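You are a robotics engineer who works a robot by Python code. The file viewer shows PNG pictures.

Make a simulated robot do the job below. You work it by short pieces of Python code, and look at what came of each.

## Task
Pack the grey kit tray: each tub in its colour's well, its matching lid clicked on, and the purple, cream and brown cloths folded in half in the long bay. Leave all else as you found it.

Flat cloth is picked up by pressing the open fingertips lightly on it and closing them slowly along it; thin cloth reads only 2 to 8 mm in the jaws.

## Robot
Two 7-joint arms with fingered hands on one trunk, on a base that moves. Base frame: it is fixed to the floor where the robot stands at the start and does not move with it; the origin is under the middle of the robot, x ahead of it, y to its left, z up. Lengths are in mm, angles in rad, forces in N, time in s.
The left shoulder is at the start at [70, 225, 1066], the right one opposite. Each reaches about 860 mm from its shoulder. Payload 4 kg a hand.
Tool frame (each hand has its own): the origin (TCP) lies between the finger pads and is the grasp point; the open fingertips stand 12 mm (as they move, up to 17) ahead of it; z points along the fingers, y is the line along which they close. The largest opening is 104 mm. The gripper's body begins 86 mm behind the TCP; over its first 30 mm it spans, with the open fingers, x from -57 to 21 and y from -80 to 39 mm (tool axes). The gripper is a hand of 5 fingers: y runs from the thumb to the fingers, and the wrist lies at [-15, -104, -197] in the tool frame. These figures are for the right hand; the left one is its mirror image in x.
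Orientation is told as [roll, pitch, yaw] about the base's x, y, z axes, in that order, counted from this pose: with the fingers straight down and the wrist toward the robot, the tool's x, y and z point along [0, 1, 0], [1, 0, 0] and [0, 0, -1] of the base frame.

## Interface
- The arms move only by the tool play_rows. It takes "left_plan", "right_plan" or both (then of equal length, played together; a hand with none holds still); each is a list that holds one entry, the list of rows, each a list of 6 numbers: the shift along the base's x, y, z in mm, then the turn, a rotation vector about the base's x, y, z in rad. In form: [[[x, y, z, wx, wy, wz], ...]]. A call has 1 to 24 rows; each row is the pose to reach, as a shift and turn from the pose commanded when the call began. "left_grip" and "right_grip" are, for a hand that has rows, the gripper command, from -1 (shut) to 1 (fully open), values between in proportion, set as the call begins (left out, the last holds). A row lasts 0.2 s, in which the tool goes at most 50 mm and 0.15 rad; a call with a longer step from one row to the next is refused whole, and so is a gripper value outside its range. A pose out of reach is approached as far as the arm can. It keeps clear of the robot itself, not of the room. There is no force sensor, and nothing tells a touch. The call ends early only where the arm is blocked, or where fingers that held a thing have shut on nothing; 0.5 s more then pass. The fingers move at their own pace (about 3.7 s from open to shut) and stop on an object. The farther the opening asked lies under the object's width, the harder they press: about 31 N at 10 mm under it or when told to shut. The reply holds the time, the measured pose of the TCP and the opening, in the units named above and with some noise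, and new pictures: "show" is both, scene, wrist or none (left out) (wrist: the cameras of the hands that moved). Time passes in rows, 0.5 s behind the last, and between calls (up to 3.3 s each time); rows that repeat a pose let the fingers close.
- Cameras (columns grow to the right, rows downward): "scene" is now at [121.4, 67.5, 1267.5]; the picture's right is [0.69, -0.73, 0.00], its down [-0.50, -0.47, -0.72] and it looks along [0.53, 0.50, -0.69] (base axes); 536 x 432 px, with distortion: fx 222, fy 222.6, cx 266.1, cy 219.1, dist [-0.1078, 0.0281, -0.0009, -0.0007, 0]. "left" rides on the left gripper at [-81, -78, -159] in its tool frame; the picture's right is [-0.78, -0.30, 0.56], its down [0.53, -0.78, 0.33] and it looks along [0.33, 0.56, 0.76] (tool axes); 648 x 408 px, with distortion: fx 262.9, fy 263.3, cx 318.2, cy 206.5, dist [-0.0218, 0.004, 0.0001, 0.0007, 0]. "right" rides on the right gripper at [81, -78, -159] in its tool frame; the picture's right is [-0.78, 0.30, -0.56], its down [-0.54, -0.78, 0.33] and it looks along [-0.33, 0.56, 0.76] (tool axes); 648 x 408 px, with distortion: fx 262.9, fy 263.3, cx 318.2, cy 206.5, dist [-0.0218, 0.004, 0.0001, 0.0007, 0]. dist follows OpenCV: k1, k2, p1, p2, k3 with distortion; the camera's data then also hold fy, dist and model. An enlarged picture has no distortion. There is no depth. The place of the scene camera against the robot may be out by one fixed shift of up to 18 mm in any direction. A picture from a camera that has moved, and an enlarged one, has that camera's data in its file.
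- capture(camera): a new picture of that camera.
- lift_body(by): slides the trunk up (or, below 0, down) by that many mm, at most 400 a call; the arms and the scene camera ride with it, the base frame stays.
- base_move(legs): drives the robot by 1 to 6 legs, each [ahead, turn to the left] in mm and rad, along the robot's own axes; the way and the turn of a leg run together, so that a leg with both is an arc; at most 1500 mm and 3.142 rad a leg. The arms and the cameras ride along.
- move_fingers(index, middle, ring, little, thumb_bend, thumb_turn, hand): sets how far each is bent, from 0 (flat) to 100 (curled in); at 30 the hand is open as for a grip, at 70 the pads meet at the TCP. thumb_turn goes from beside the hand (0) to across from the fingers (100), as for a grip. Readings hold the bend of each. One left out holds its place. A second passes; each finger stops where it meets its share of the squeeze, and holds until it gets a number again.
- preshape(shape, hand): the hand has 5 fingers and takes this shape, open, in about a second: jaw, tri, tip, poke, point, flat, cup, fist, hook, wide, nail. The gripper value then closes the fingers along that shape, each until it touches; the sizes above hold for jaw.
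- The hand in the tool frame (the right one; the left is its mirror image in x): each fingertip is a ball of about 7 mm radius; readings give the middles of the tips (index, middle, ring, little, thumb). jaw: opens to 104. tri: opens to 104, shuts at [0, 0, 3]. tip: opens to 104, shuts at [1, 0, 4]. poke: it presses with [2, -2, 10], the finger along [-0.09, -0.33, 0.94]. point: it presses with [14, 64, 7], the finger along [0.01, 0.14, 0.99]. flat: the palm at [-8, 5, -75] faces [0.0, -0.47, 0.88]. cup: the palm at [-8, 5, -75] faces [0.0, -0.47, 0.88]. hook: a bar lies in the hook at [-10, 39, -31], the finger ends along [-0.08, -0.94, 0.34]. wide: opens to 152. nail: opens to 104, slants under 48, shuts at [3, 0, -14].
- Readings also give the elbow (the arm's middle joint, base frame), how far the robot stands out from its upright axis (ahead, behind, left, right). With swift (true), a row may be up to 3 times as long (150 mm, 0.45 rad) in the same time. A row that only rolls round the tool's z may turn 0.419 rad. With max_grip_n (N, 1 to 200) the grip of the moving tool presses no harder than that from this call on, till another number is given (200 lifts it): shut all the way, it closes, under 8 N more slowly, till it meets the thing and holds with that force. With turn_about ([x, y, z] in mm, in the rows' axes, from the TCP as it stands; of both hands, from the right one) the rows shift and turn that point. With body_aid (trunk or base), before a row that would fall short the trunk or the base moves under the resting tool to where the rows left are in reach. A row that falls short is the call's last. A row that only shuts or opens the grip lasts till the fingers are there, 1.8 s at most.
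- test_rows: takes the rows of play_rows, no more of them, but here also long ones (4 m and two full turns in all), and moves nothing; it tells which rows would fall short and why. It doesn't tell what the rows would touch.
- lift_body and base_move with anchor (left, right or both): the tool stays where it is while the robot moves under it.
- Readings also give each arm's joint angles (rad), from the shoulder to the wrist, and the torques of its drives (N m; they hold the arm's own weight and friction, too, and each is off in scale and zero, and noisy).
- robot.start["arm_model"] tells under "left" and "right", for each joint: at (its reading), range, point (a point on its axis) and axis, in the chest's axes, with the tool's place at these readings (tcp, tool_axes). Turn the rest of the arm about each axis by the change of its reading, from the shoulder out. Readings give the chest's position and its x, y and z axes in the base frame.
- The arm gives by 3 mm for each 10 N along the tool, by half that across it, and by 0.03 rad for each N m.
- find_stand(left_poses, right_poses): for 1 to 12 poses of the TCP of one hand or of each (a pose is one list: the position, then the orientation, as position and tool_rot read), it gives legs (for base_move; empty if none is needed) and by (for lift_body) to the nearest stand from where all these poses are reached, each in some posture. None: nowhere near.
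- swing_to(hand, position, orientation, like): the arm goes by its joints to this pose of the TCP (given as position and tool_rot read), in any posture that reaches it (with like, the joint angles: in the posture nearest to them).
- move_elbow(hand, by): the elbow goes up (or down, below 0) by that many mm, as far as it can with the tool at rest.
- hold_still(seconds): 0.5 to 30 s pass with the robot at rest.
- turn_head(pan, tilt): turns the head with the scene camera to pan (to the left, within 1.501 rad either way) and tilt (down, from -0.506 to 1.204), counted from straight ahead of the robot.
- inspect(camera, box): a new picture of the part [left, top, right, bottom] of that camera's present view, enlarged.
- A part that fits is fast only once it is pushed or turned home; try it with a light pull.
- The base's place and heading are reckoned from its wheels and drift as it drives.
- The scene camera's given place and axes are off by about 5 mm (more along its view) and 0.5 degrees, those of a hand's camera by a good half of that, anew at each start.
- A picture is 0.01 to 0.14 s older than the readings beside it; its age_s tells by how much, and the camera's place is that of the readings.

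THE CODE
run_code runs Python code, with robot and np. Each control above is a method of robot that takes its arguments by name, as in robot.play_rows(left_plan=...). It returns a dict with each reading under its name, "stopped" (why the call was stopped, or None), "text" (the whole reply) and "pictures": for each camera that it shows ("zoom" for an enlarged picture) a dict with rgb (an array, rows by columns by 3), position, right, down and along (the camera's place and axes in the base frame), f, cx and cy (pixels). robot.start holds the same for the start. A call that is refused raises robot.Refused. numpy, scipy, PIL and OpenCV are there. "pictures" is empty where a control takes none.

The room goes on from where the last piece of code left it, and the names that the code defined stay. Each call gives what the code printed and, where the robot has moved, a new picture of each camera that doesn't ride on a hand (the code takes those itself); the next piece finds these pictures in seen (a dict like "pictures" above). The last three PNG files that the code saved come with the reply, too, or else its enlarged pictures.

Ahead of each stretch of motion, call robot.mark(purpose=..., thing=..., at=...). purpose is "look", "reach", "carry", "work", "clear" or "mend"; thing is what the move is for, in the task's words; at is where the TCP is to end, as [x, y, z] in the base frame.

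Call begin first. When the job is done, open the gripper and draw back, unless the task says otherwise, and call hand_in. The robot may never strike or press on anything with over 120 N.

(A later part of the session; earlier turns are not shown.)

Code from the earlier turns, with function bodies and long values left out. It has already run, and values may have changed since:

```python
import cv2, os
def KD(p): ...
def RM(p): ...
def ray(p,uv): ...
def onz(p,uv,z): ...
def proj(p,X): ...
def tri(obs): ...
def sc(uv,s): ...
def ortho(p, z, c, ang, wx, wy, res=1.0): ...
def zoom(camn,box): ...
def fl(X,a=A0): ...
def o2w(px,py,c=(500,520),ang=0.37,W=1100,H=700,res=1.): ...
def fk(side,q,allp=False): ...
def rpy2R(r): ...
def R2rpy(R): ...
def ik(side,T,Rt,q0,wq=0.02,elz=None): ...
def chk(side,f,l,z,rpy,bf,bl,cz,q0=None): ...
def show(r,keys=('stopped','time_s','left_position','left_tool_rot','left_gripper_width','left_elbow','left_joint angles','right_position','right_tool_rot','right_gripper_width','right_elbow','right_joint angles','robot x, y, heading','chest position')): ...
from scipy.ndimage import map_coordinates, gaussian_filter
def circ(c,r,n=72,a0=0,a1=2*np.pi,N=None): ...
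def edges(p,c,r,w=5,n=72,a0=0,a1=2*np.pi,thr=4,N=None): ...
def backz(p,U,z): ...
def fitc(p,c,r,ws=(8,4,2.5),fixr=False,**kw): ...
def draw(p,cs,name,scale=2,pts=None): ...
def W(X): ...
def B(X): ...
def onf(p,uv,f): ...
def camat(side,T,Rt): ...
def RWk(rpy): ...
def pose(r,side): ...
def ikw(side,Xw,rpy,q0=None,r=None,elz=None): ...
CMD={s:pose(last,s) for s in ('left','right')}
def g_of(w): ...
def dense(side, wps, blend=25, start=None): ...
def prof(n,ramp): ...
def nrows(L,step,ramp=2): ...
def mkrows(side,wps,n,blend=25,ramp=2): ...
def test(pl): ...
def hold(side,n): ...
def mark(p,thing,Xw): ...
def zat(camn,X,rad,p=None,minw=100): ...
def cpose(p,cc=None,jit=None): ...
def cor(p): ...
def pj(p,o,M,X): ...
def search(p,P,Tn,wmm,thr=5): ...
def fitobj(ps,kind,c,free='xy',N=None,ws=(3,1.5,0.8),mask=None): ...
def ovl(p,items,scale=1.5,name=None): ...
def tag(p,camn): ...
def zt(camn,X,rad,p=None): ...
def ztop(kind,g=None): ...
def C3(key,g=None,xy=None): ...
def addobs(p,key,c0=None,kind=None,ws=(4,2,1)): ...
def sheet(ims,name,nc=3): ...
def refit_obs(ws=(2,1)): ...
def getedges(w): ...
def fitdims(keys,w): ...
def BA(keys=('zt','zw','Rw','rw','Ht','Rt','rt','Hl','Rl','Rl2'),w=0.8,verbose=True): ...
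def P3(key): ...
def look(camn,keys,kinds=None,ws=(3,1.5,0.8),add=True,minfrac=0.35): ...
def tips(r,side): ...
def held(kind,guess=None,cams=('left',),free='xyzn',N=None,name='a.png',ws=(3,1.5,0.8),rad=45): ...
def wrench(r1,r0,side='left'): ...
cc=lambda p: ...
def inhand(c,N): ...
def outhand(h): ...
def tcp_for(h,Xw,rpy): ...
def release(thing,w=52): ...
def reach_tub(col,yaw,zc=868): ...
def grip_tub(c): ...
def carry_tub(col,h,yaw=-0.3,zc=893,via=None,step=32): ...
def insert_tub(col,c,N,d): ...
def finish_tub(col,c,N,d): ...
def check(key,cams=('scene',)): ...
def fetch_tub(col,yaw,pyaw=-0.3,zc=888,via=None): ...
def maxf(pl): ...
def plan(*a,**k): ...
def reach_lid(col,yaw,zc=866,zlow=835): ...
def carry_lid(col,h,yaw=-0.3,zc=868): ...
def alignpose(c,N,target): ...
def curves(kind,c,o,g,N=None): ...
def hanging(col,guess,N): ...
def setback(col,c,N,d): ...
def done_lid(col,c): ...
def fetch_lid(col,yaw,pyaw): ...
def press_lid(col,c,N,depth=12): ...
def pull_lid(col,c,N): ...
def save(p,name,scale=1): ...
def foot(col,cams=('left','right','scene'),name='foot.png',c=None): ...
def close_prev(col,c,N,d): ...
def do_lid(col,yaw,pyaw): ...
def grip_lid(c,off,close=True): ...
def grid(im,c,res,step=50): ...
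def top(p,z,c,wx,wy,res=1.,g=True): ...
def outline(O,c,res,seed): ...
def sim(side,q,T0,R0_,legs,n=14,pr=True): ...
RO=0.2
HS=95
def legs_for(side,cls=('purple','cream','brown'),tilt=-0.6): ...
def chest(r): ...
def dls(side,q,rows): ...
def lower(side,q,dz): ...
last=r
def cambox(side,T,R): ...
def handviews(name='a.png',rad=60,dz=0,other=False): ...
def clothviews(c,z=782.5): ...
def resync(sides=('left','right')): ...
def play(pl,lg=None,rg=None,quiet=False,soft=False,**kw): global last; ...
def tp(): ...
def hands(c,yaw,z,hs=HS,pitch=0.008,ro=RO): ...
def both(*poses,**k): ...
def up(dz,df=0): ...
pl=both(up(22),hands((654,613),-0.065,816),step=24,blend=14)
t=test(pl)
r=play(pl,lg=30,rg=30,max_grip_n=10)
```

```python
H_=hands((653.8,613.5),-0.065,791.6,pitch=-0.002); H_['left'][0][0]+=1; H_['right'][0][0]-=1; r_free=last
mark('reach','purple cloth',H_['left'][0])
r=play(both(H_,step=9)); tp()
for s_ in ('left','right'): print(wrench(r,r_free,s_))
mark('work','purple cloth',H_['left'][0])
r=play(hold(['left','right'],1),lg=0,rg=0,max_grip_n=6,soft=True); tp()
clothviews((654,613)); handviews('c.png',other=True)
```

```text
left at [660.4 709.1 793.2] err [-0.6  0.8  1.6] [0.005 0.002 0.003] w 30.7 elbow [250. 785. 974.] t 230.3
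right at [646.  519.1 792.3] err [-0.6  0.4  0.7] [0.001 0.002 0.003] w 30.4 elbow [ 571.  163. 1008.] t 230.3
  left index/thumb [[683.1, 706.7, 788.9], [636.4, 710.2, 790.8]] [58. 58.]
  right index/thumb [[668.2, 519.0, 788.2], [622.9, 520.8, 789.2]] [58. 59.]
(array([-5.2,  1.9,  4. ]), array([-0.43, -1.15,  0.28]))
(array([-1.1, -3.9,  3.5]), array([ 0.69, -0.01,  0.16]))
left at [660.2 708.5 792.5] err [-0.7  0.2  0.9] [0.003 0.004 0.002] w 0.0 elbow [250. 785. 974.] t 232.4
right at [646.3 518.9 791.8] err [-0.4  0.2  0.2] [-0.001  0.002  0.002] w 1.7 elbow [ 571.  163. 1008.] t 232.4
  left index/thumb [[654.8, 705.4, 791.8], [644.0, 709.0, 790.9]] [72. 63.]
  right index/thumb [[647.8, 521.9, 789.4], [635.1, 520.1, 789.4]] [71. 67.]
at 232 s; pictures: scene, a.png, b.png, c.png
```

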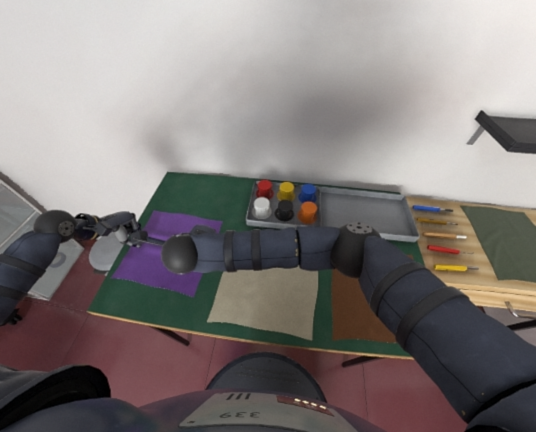

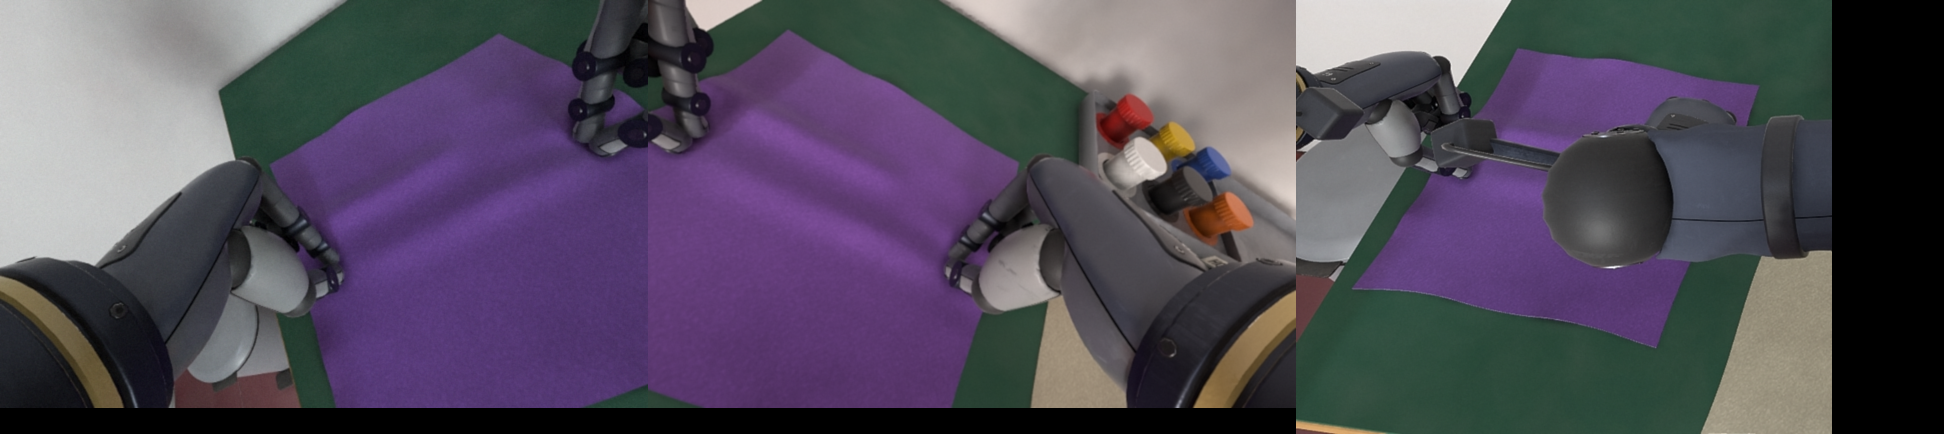

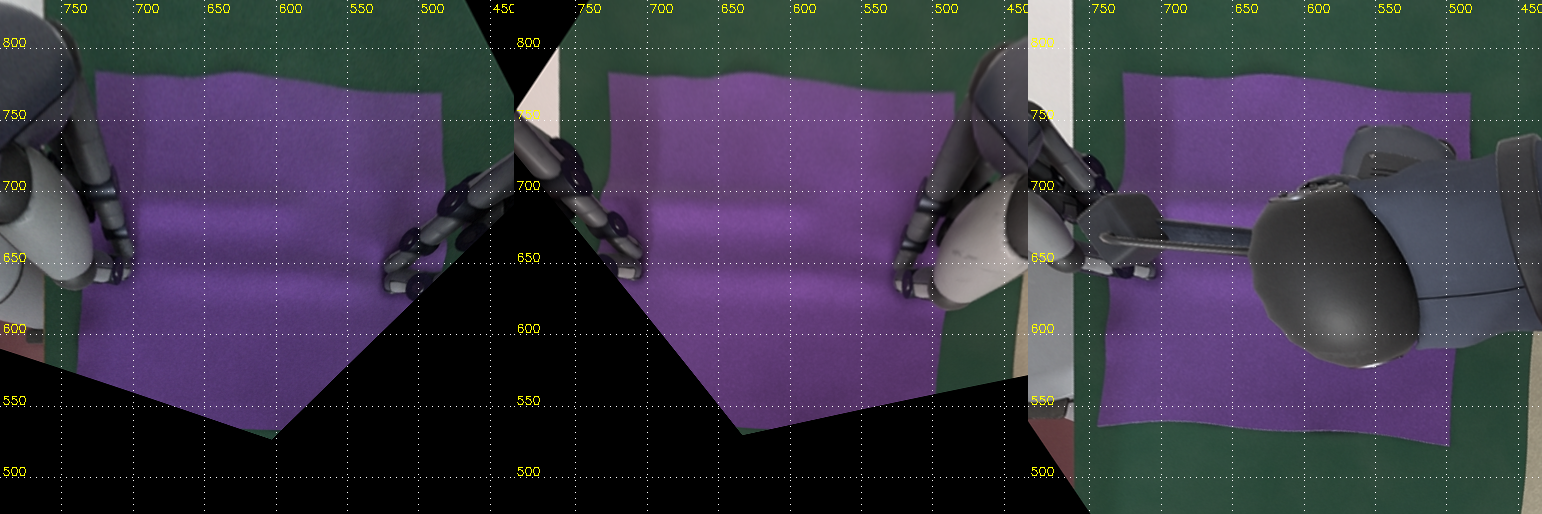

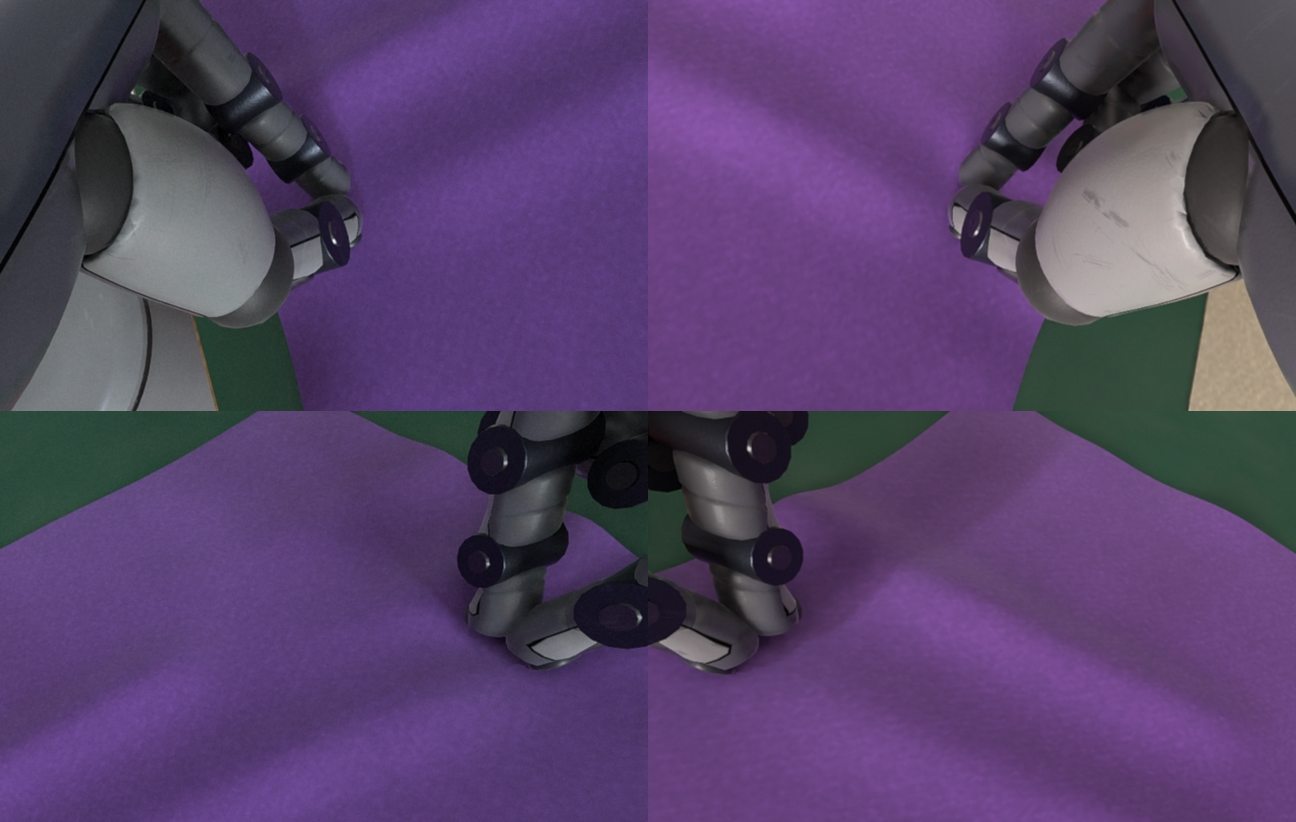

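```python
def hands2(c,yaw,z,hs=HS):
    H=hands(c,yaw,z,hs,pitch=0.002); H['right'][1][1]=0.008; return H
H_=hands2((653.5,613.3),-0.065,790.6); H_['left'][0][0]+=1; H_['right'][0][0]-=1
mark('mend','purple cloth',H_['left'][0])
play(both(up(7),n=1,ramp=0),quiet=True,soft=True)
Hh={k:(v[0]+[0,0,9],v[1]) for k,v in H_.items()}
play(both(Hh,n=11,ramp=1),lg=60,rg=60,max_grip_n=10,soft=True); tp(); r_free=last
r=play(both(H_,n=3,ramp=1)); tp()
for s_ in ('left','right'): print(wrench(r,r_free,s_))
mark('work','purple cloth',H_['left'][0])
r=play(hold(['left','right'],1),lg=36,rg=36,max_grip_n=7,soft=True); tp()
clothviews((654,613)); handviews('c.png',other=True)
```

```text
left at [660.1 709.2 798.9] err [-0.6  1.1 -0.7] [ 0.003 -0.002  0.002] w 60.1 elbow [250. 786. 977.] t 236.4
right at [645.9 519.3 799.5] err [-0.5  0.8 -0.1] [-0.003  0.001  0.003] w 60.1 elbow [ 573.  164. 1012.] t 236.4
  left index/thumb [[697.3, 706.7, 794.7], [621.7, 711.3, 796.0]] [47. 47.]
  right index/thumb [[683.1, 517.6, 794.4], [607.4, 522.4, 796.8]] [46. 47.]
left at [660.2 708.8 792.6] err [-0.4  0.7  2. ] [ 0.005 -0.     0.002] w 60.1 elbow [250. 785. 974.] t 237.4
right at [646.  519.1 791.9] err [-0.3  0.6  1.3] [-0.001 -0.003  0.003] w 59.7 elbow [ 571.  164. 1009.] t 237.4
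  left index/thumb [[697.5, 706.4, 788.4], [621.9, 710.9, 789.8]] [47. 47.]
  right index/thumb [[683.3, 517.5, 786.9], [607.5, 522.3, 789.1]] [47. 47.]
(array([-8.3,  1.6,  5.7]), array([-0.03, -1.01,  0.33]))
(array([ 0.9, -0.3,  4.4]), array([0.08, 0.3 , 0.04]))
left at [659.3 709.3 792.3] err [-1.4  1.2  1.7] [0.005 0.001 0.002] w 42.2 elbow [249. 785. 974.] t 238.3
right at [645.4 519.2 791.4] err [-0.9  0.7  0.8] [-0.001 -0.001  0.003] w 39.9 elbow [ 571.  164. 1008.] t 238.3
  left index/thumb [[680.6, 706.7, 789.5], [630.1, 709.0, 790.7]] [59. 52.]
  right index/thumb [[669.6, 519.1, 788.0], [621.7, 521.7, 789.9]] [58. 56.]
at 239 s; pictures: scene, a.png, b.png, c.png
```

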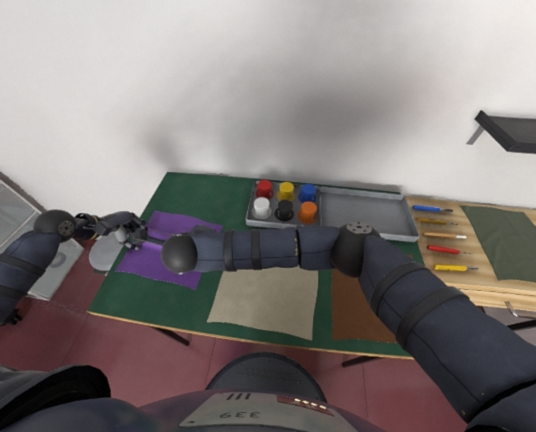

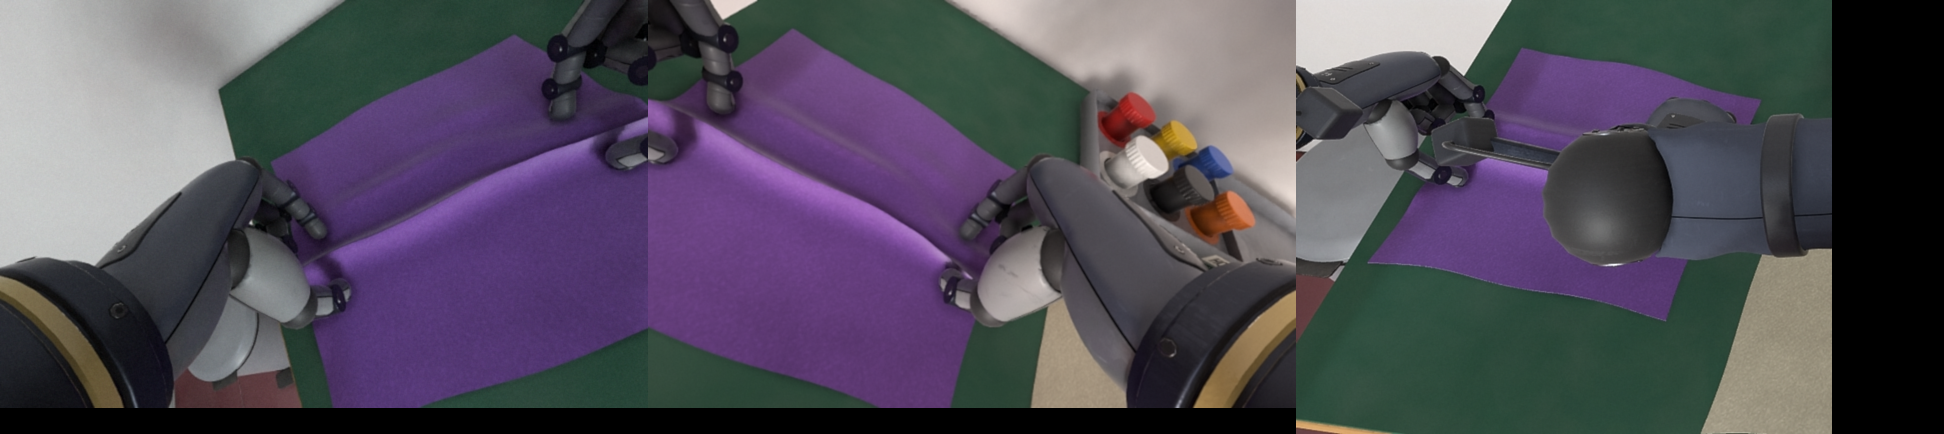

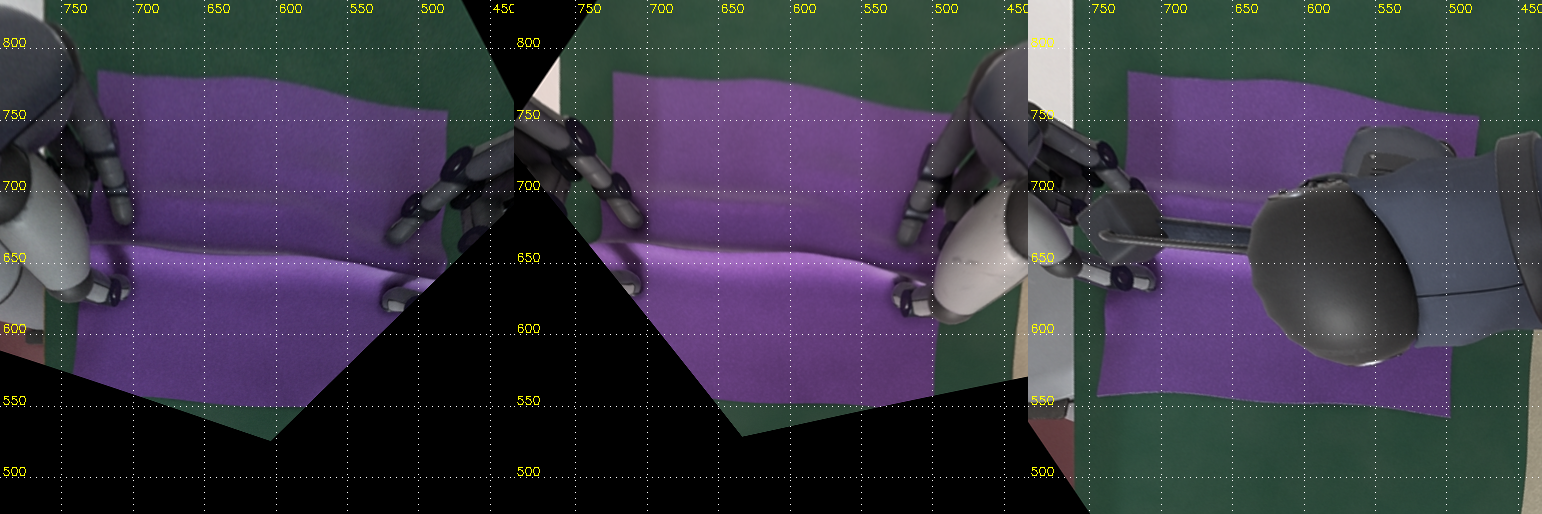

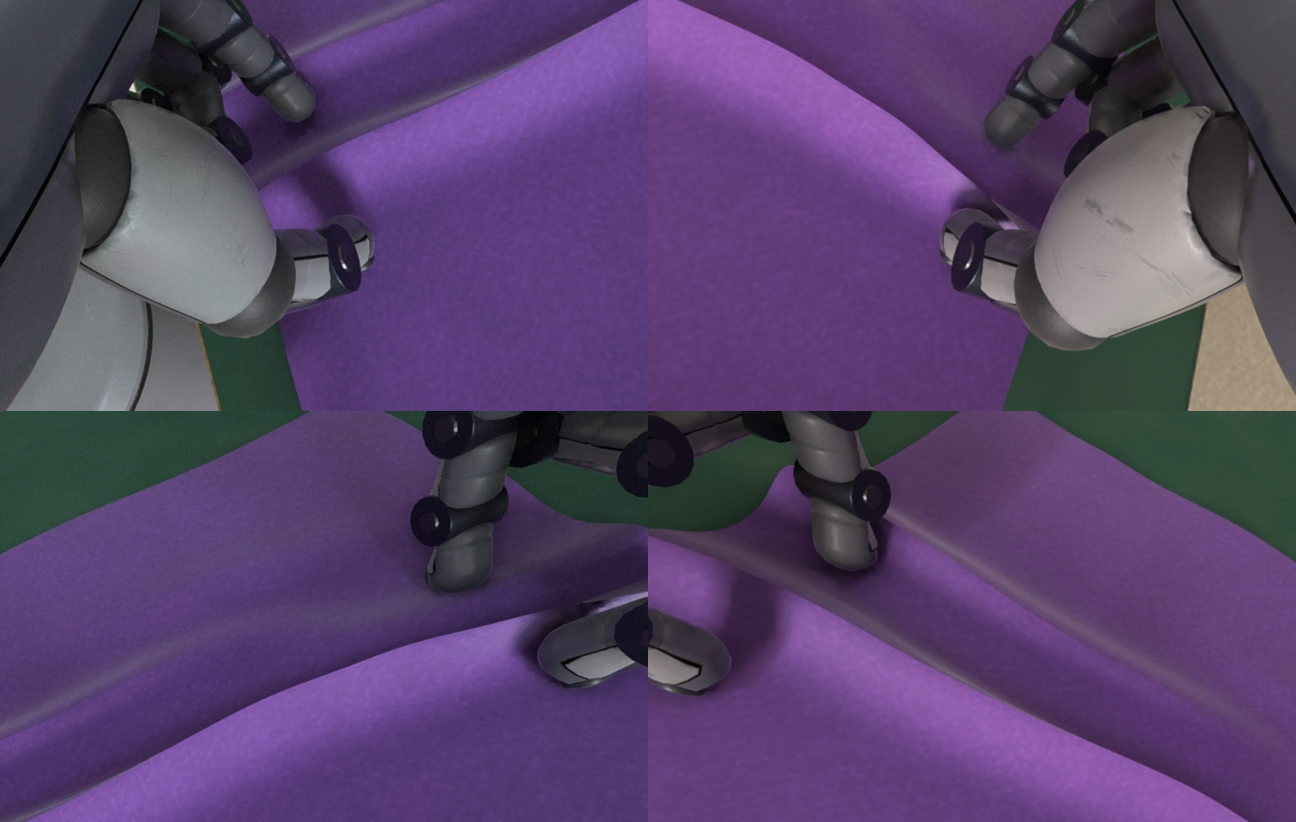

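```python
L_,R_,S_=clothviews((654,613))
def edge_f(p,l,f0,f1,z=782.5):
    fs=np.arange(f0,f1,0.5); X=B(np.c_[fs,np.full(len(fs),l),np.full(len(fs),z)]); U=proj(cor(p),X); im=gaussian_filter(p['rgb'].astype(float),(0.7,0.7,0))
    v=np.stack([map_coordinates(im[...,k],[U[:,1],U[:,0]],order=1) for k in range(3)],1); ch=v/(v.sum(1,keepdims=True)+1)
    g=np.linalg.norm(ch[4:]-ch[:-4],axis=1); i=g.argmax(); return round(float(fs[i+2]),1),round(float(g[i]),2)
print('left col far',edge_f(R_,700,750,810),'near',edge_f(S_,714,530,590))
print('right col far',edge_f(L_,511,730,790),'near',edge_f(S_,527,515,575))
```

```text
left col far (781.5, 0.08) near (558.5, 0.12)
right col far (757.0, 0.08) near (546.0, 0.15)
at 239 s; pictures: a.png, b.png
```

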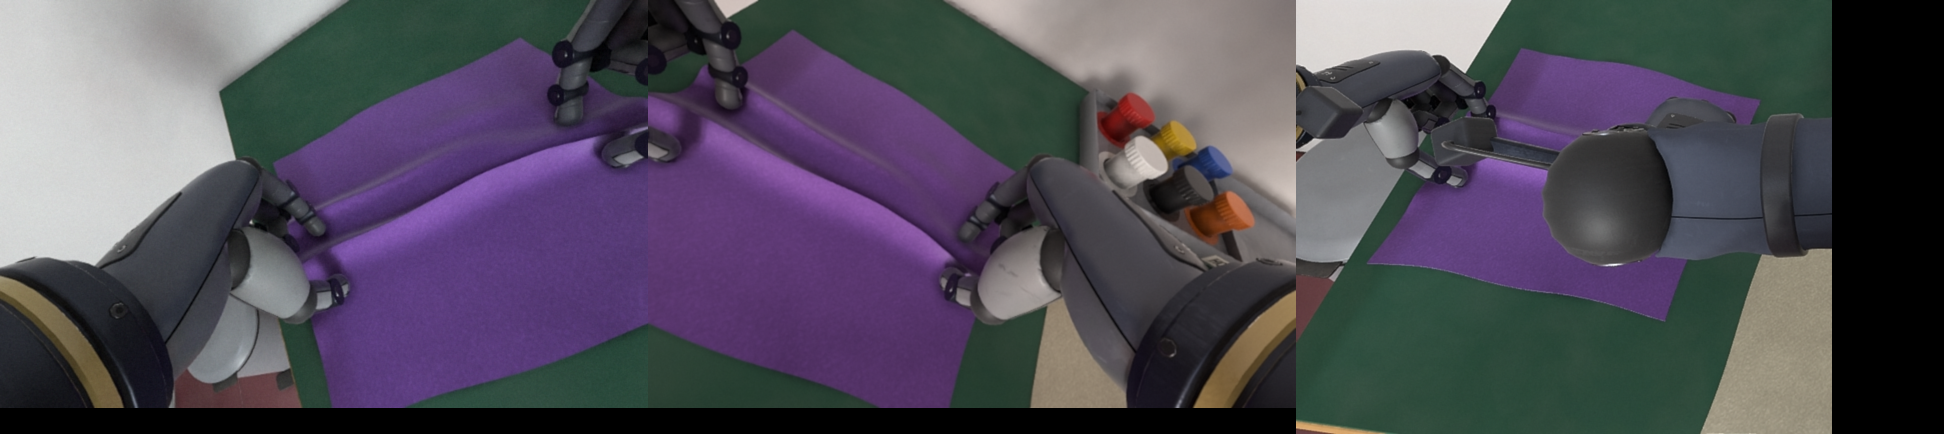

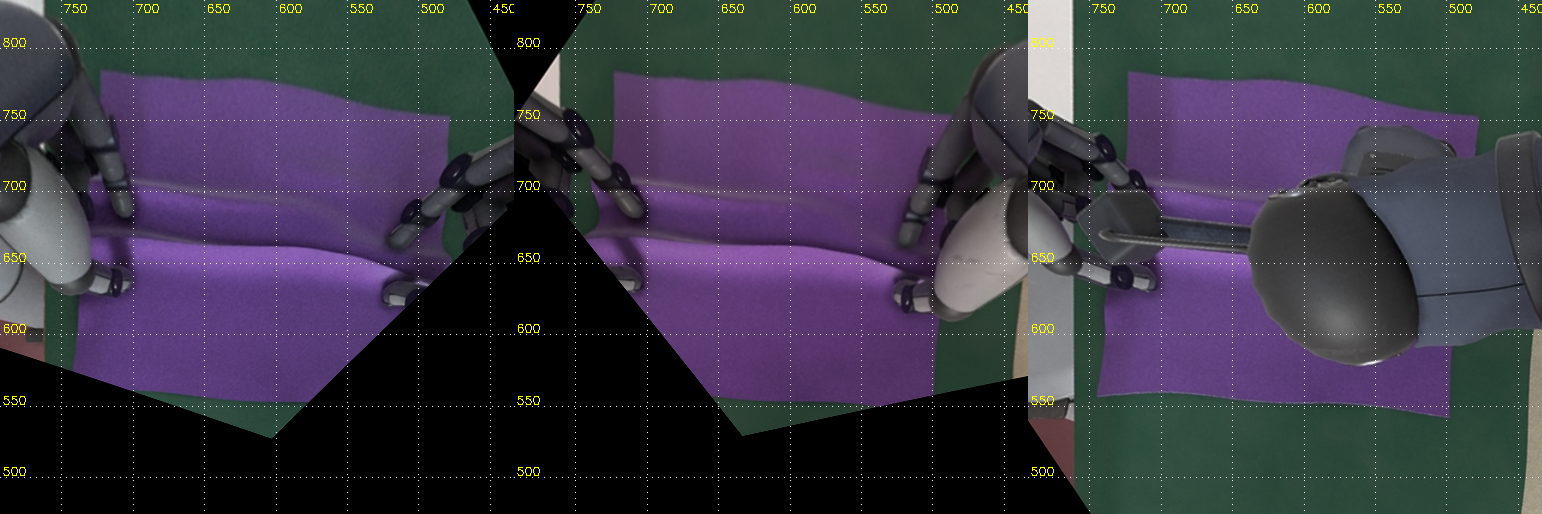

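```python
mark('reach','purple cloth',[660,709,794.5])
nl=W(CMD['left'][0]); nr=W(CMD['right'][0])
r=play(plan(left=[([nl[0],nl[1],795],None)],right=[([nr[0],nr[1],794.5],None)],n=2,ramp=1),soft=True); tp()
L_,R_,S_=clothviews((654,613))
ims=[]
for cn,X in (('left',[660,700,790]),('right',[660,700,790]),('left',[635,520,790]),('right',[635,520,790])):
    p=zt(cn,B(X),50); im=cv2.resize(p['rgb'],None,fx=1.2,fy=1.2); l_=709 if X[1]>600 else 519
    for z_,col in ((783,(255,255,0)),(797,(0,255,255))):
        for f_ in range(610,700,10):
            u=proj(cor(p),B([f_,l_,z_]))[0]*1.2; cv2.circle(im,(int(u[0]),int(u[1])),2,col,-1)
            if f_%20==0: cv2.putText(im,str(f_),(int(u[0])+4,int(u[1])),0,0.4,col,1)
    ims.append(im)
sheet(ims,'c.png',2)
```

```text
left at [660.6 708.6 792.9] err [-0.1  0.5 -2.1] [ 0.003 -0.     0.002] w 37.6 elbow [250. 785. 974.] t 239.6
right at [645.7 519.2 791.7] err [-0.6  0.7 -2.8] [-0.003  0.001  0.003] w 27.4 elbow [ 571.  164. 1009.] t 239.6
STOPPED stopped in row 1 (left hand): the held thing left the tool; the commanded pose is now the measured one
  left index/thumb [[684.7, 706.8, 788.6], [634.4, 709.7, 789.9]] [56. 55.]
  right index/thumb [[664.8, 518.6, 788.7], [626.7, 520.5, 789.6]] [61. 60.]
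at 240 s; pictures: scene, a.png, b.png, c.png
```

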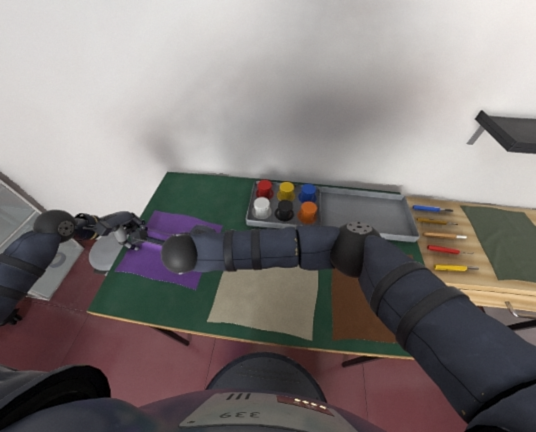

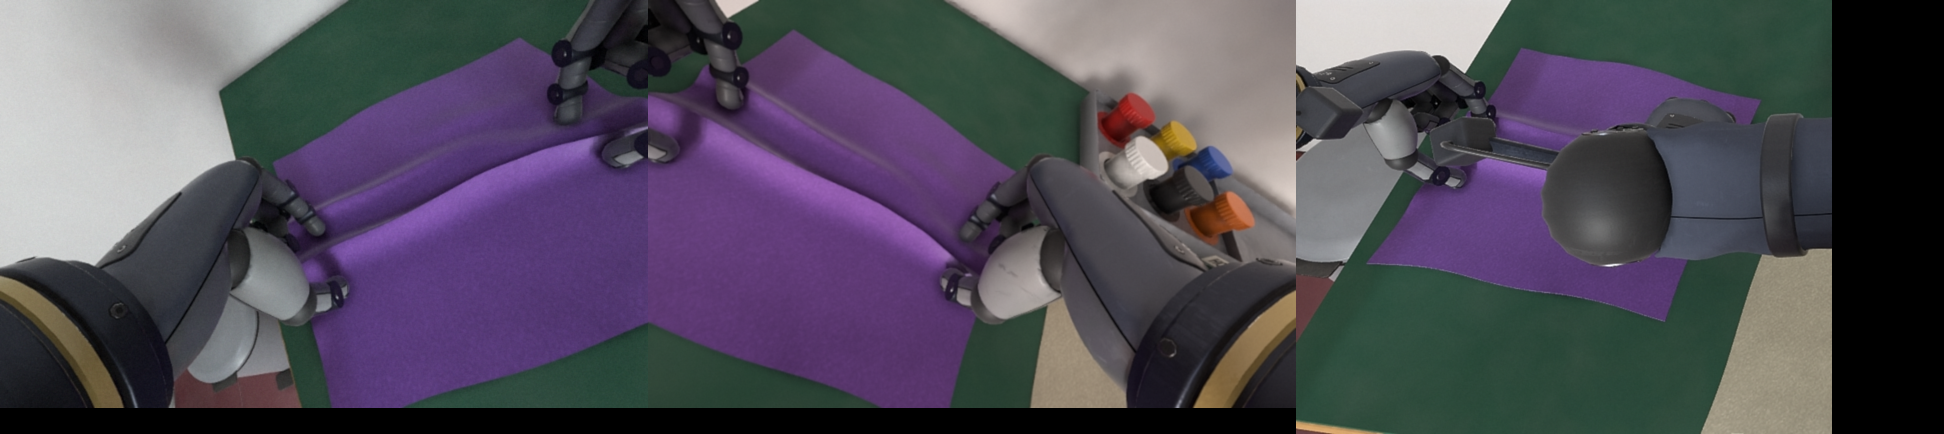

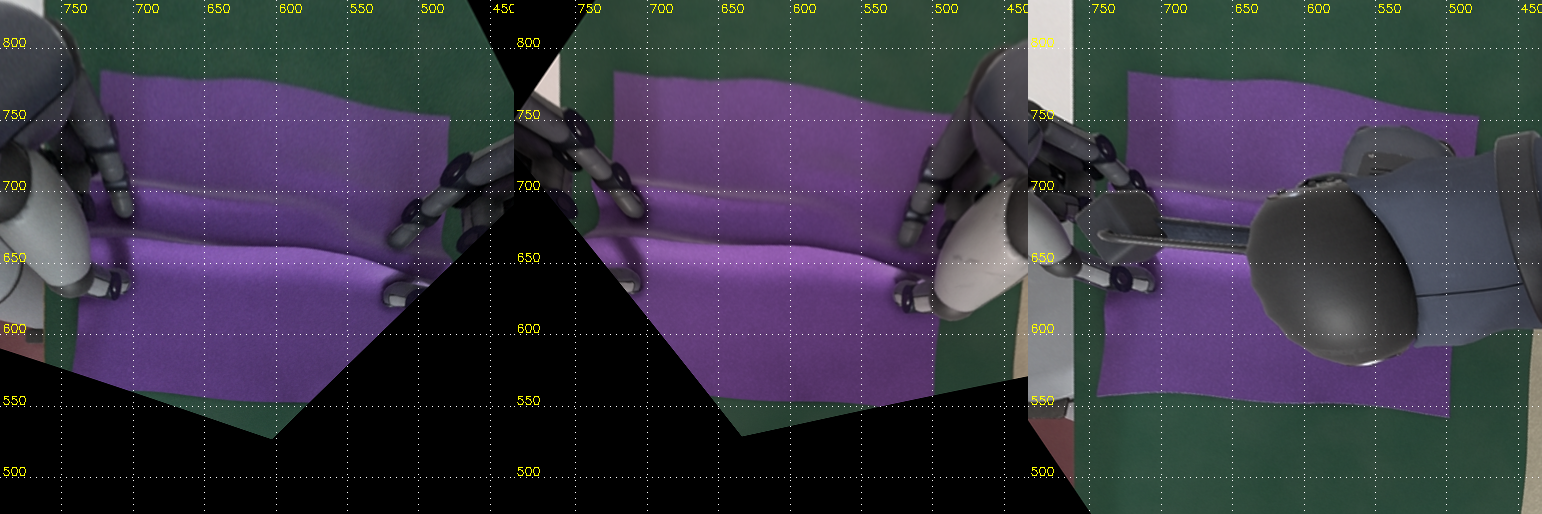

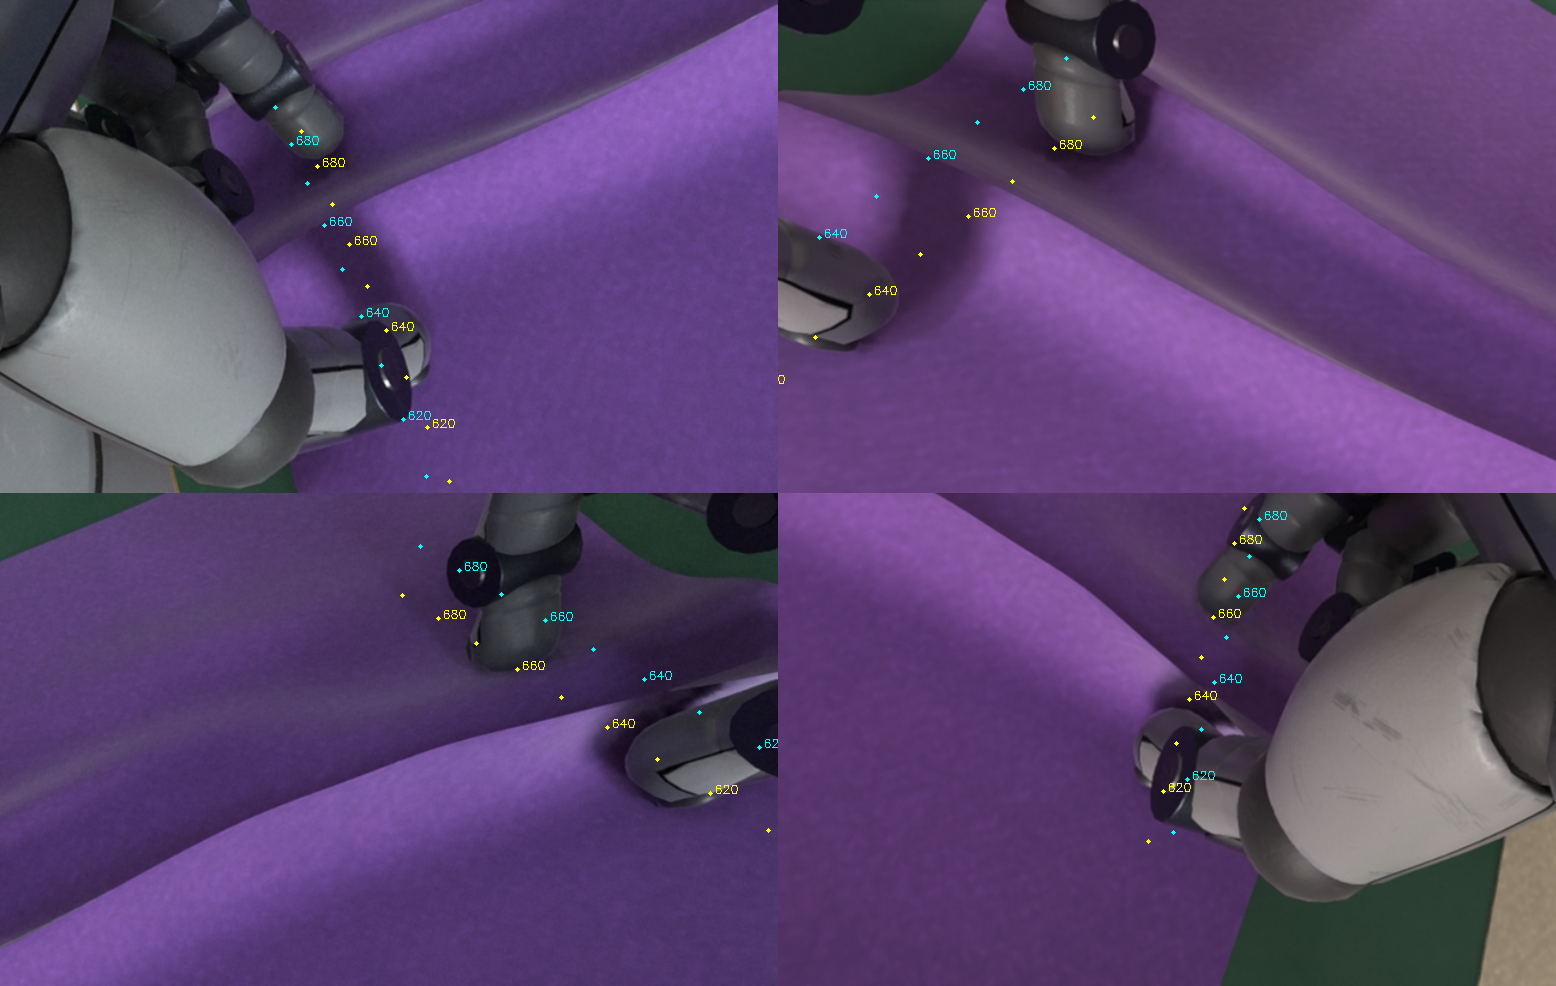

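```python
L,R_,S=clothviews((650,610))
handviews('c.png',rad=70,other=True)
tp()
```

```text
left index/thumb [[684.7, 706.8, 788.6], [634.4, 709.7, 789.9]] [56. 55.]
  right index/thumb [[664.8, 518.6, 788.7], [626.7, 520.5, 789.6]] [61. 60.]
(left=None, right=None, step=42, blend=25, ramp=2, n=None)
at 240 s; pictures: a.png, b.png, c.png
```

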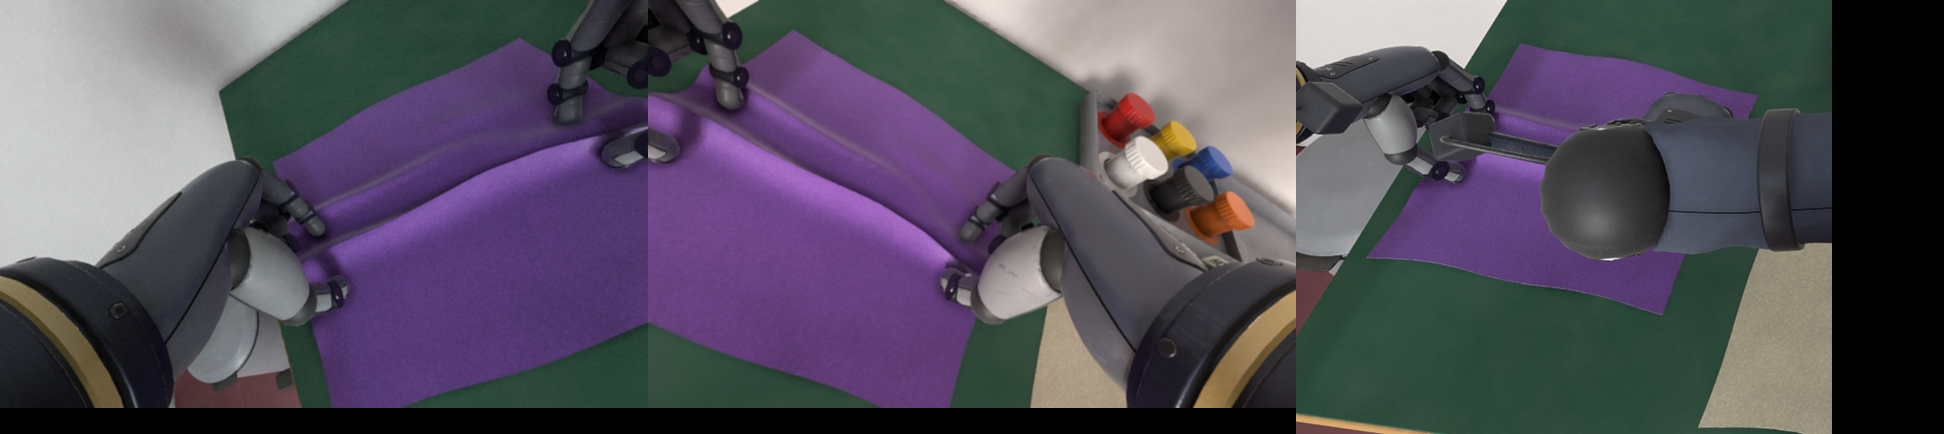

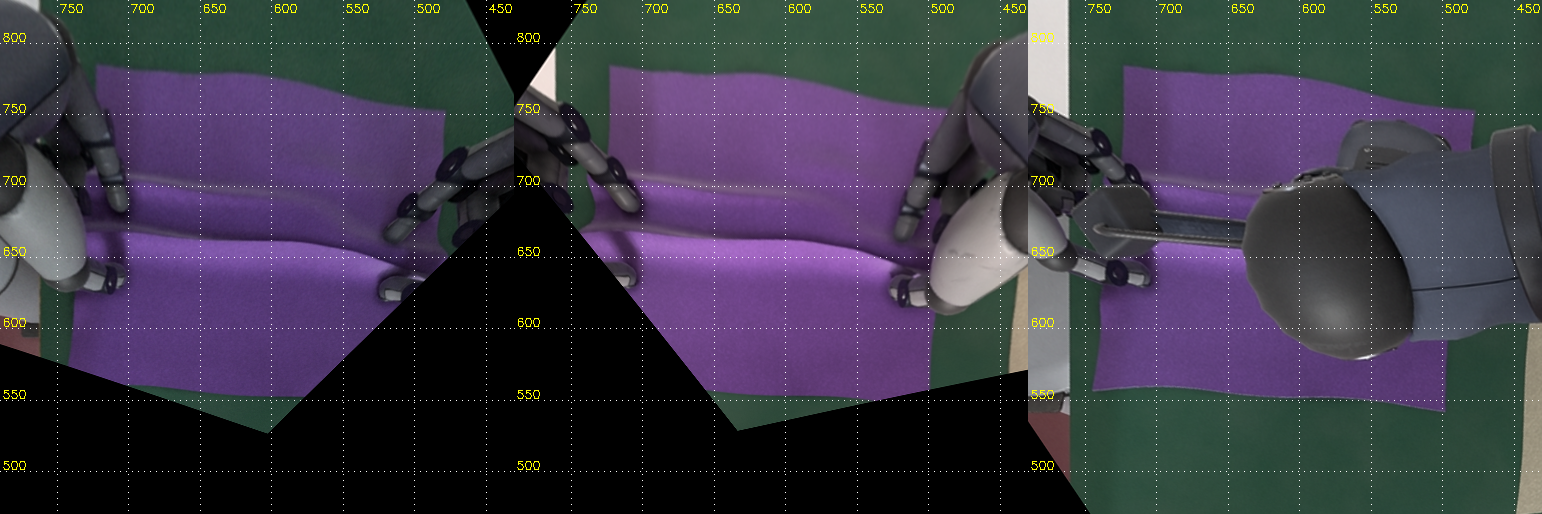

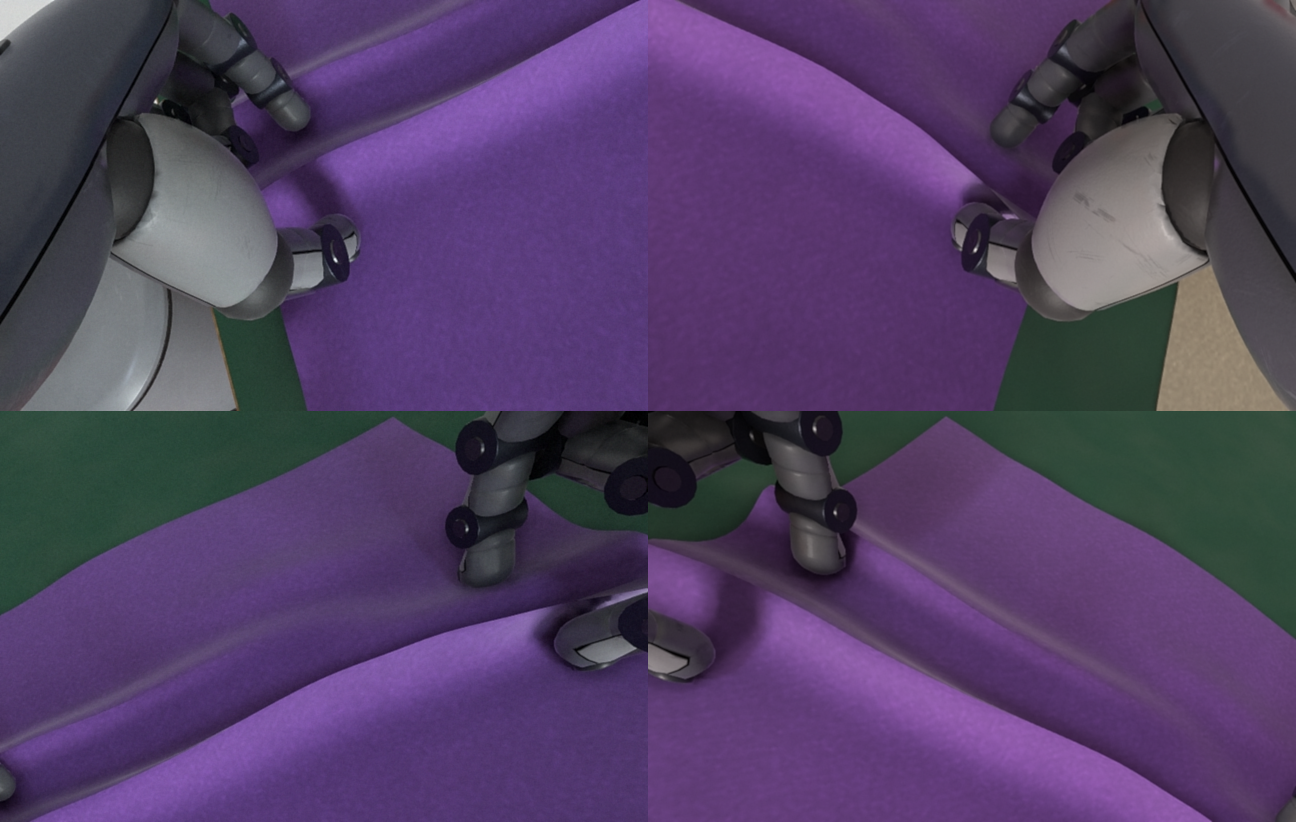

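```python
mark('reach','purple cloth',[653,614,793.5])
pl=plan(left=[([660.6,708.6,793.8],[-0.2,0.03,-0.065])],right=[([644.5,519.2,793.2],[0.2,0.03,-0.065])],n=2)
r=play(pl,soft=True); tp()
r=play(hold(['left','right'],8),lg=0,rg=0,max_grip_n=12,soft=True); tp()
L,R_,S=clothviews((650,610))
handviews('c.png',rad=70,other=True)
```

```text
left at [660.3 709.2 793.8] err [-0.3  0.6  0. ] [-0.002  0.     0.003] w 37.6 elbow [255. 789. 977.] t 240.4
right at [644.3 519.2 793.2] err [-0.2 -0.   0. ] [ 0.002 -0.002  0.002] w 34.0 elbow [ 572.  162. 1009.] t 240.4
  left index/thumb [[684.3, 707.3, 788.9], [633.4, 710.7, 792.0]] [56. 55.]
  right index/thumb [[669.6, 519.8, 788.8], [619.6, 521.3, 791.1]] [56. 57.]
left at [660.  708.7 795.8] err [-0.6  0.1  2. ] [-0.002 -0.002  0.003] w 0.0 elbow [255. 789. 978.] t 244.1
right at [643.6 518.9 794. ] err [-0.9 -0.3  0.8] [ 0.003 -0.004  0.002] w 0.0 elbow [ 572.  162. 1009.] t 244.1
  left index/thumb [[664.4, 706.3, 792.1], [649.9, 707.9, 792.2]] [68. 70.]
  right index/thumb [[649.5, 520.5, 789.2], [635.3, 520.9, 790.7]] [67. 70.]
at 246 s; pictures: scene, a.png, b.png, c.png
```

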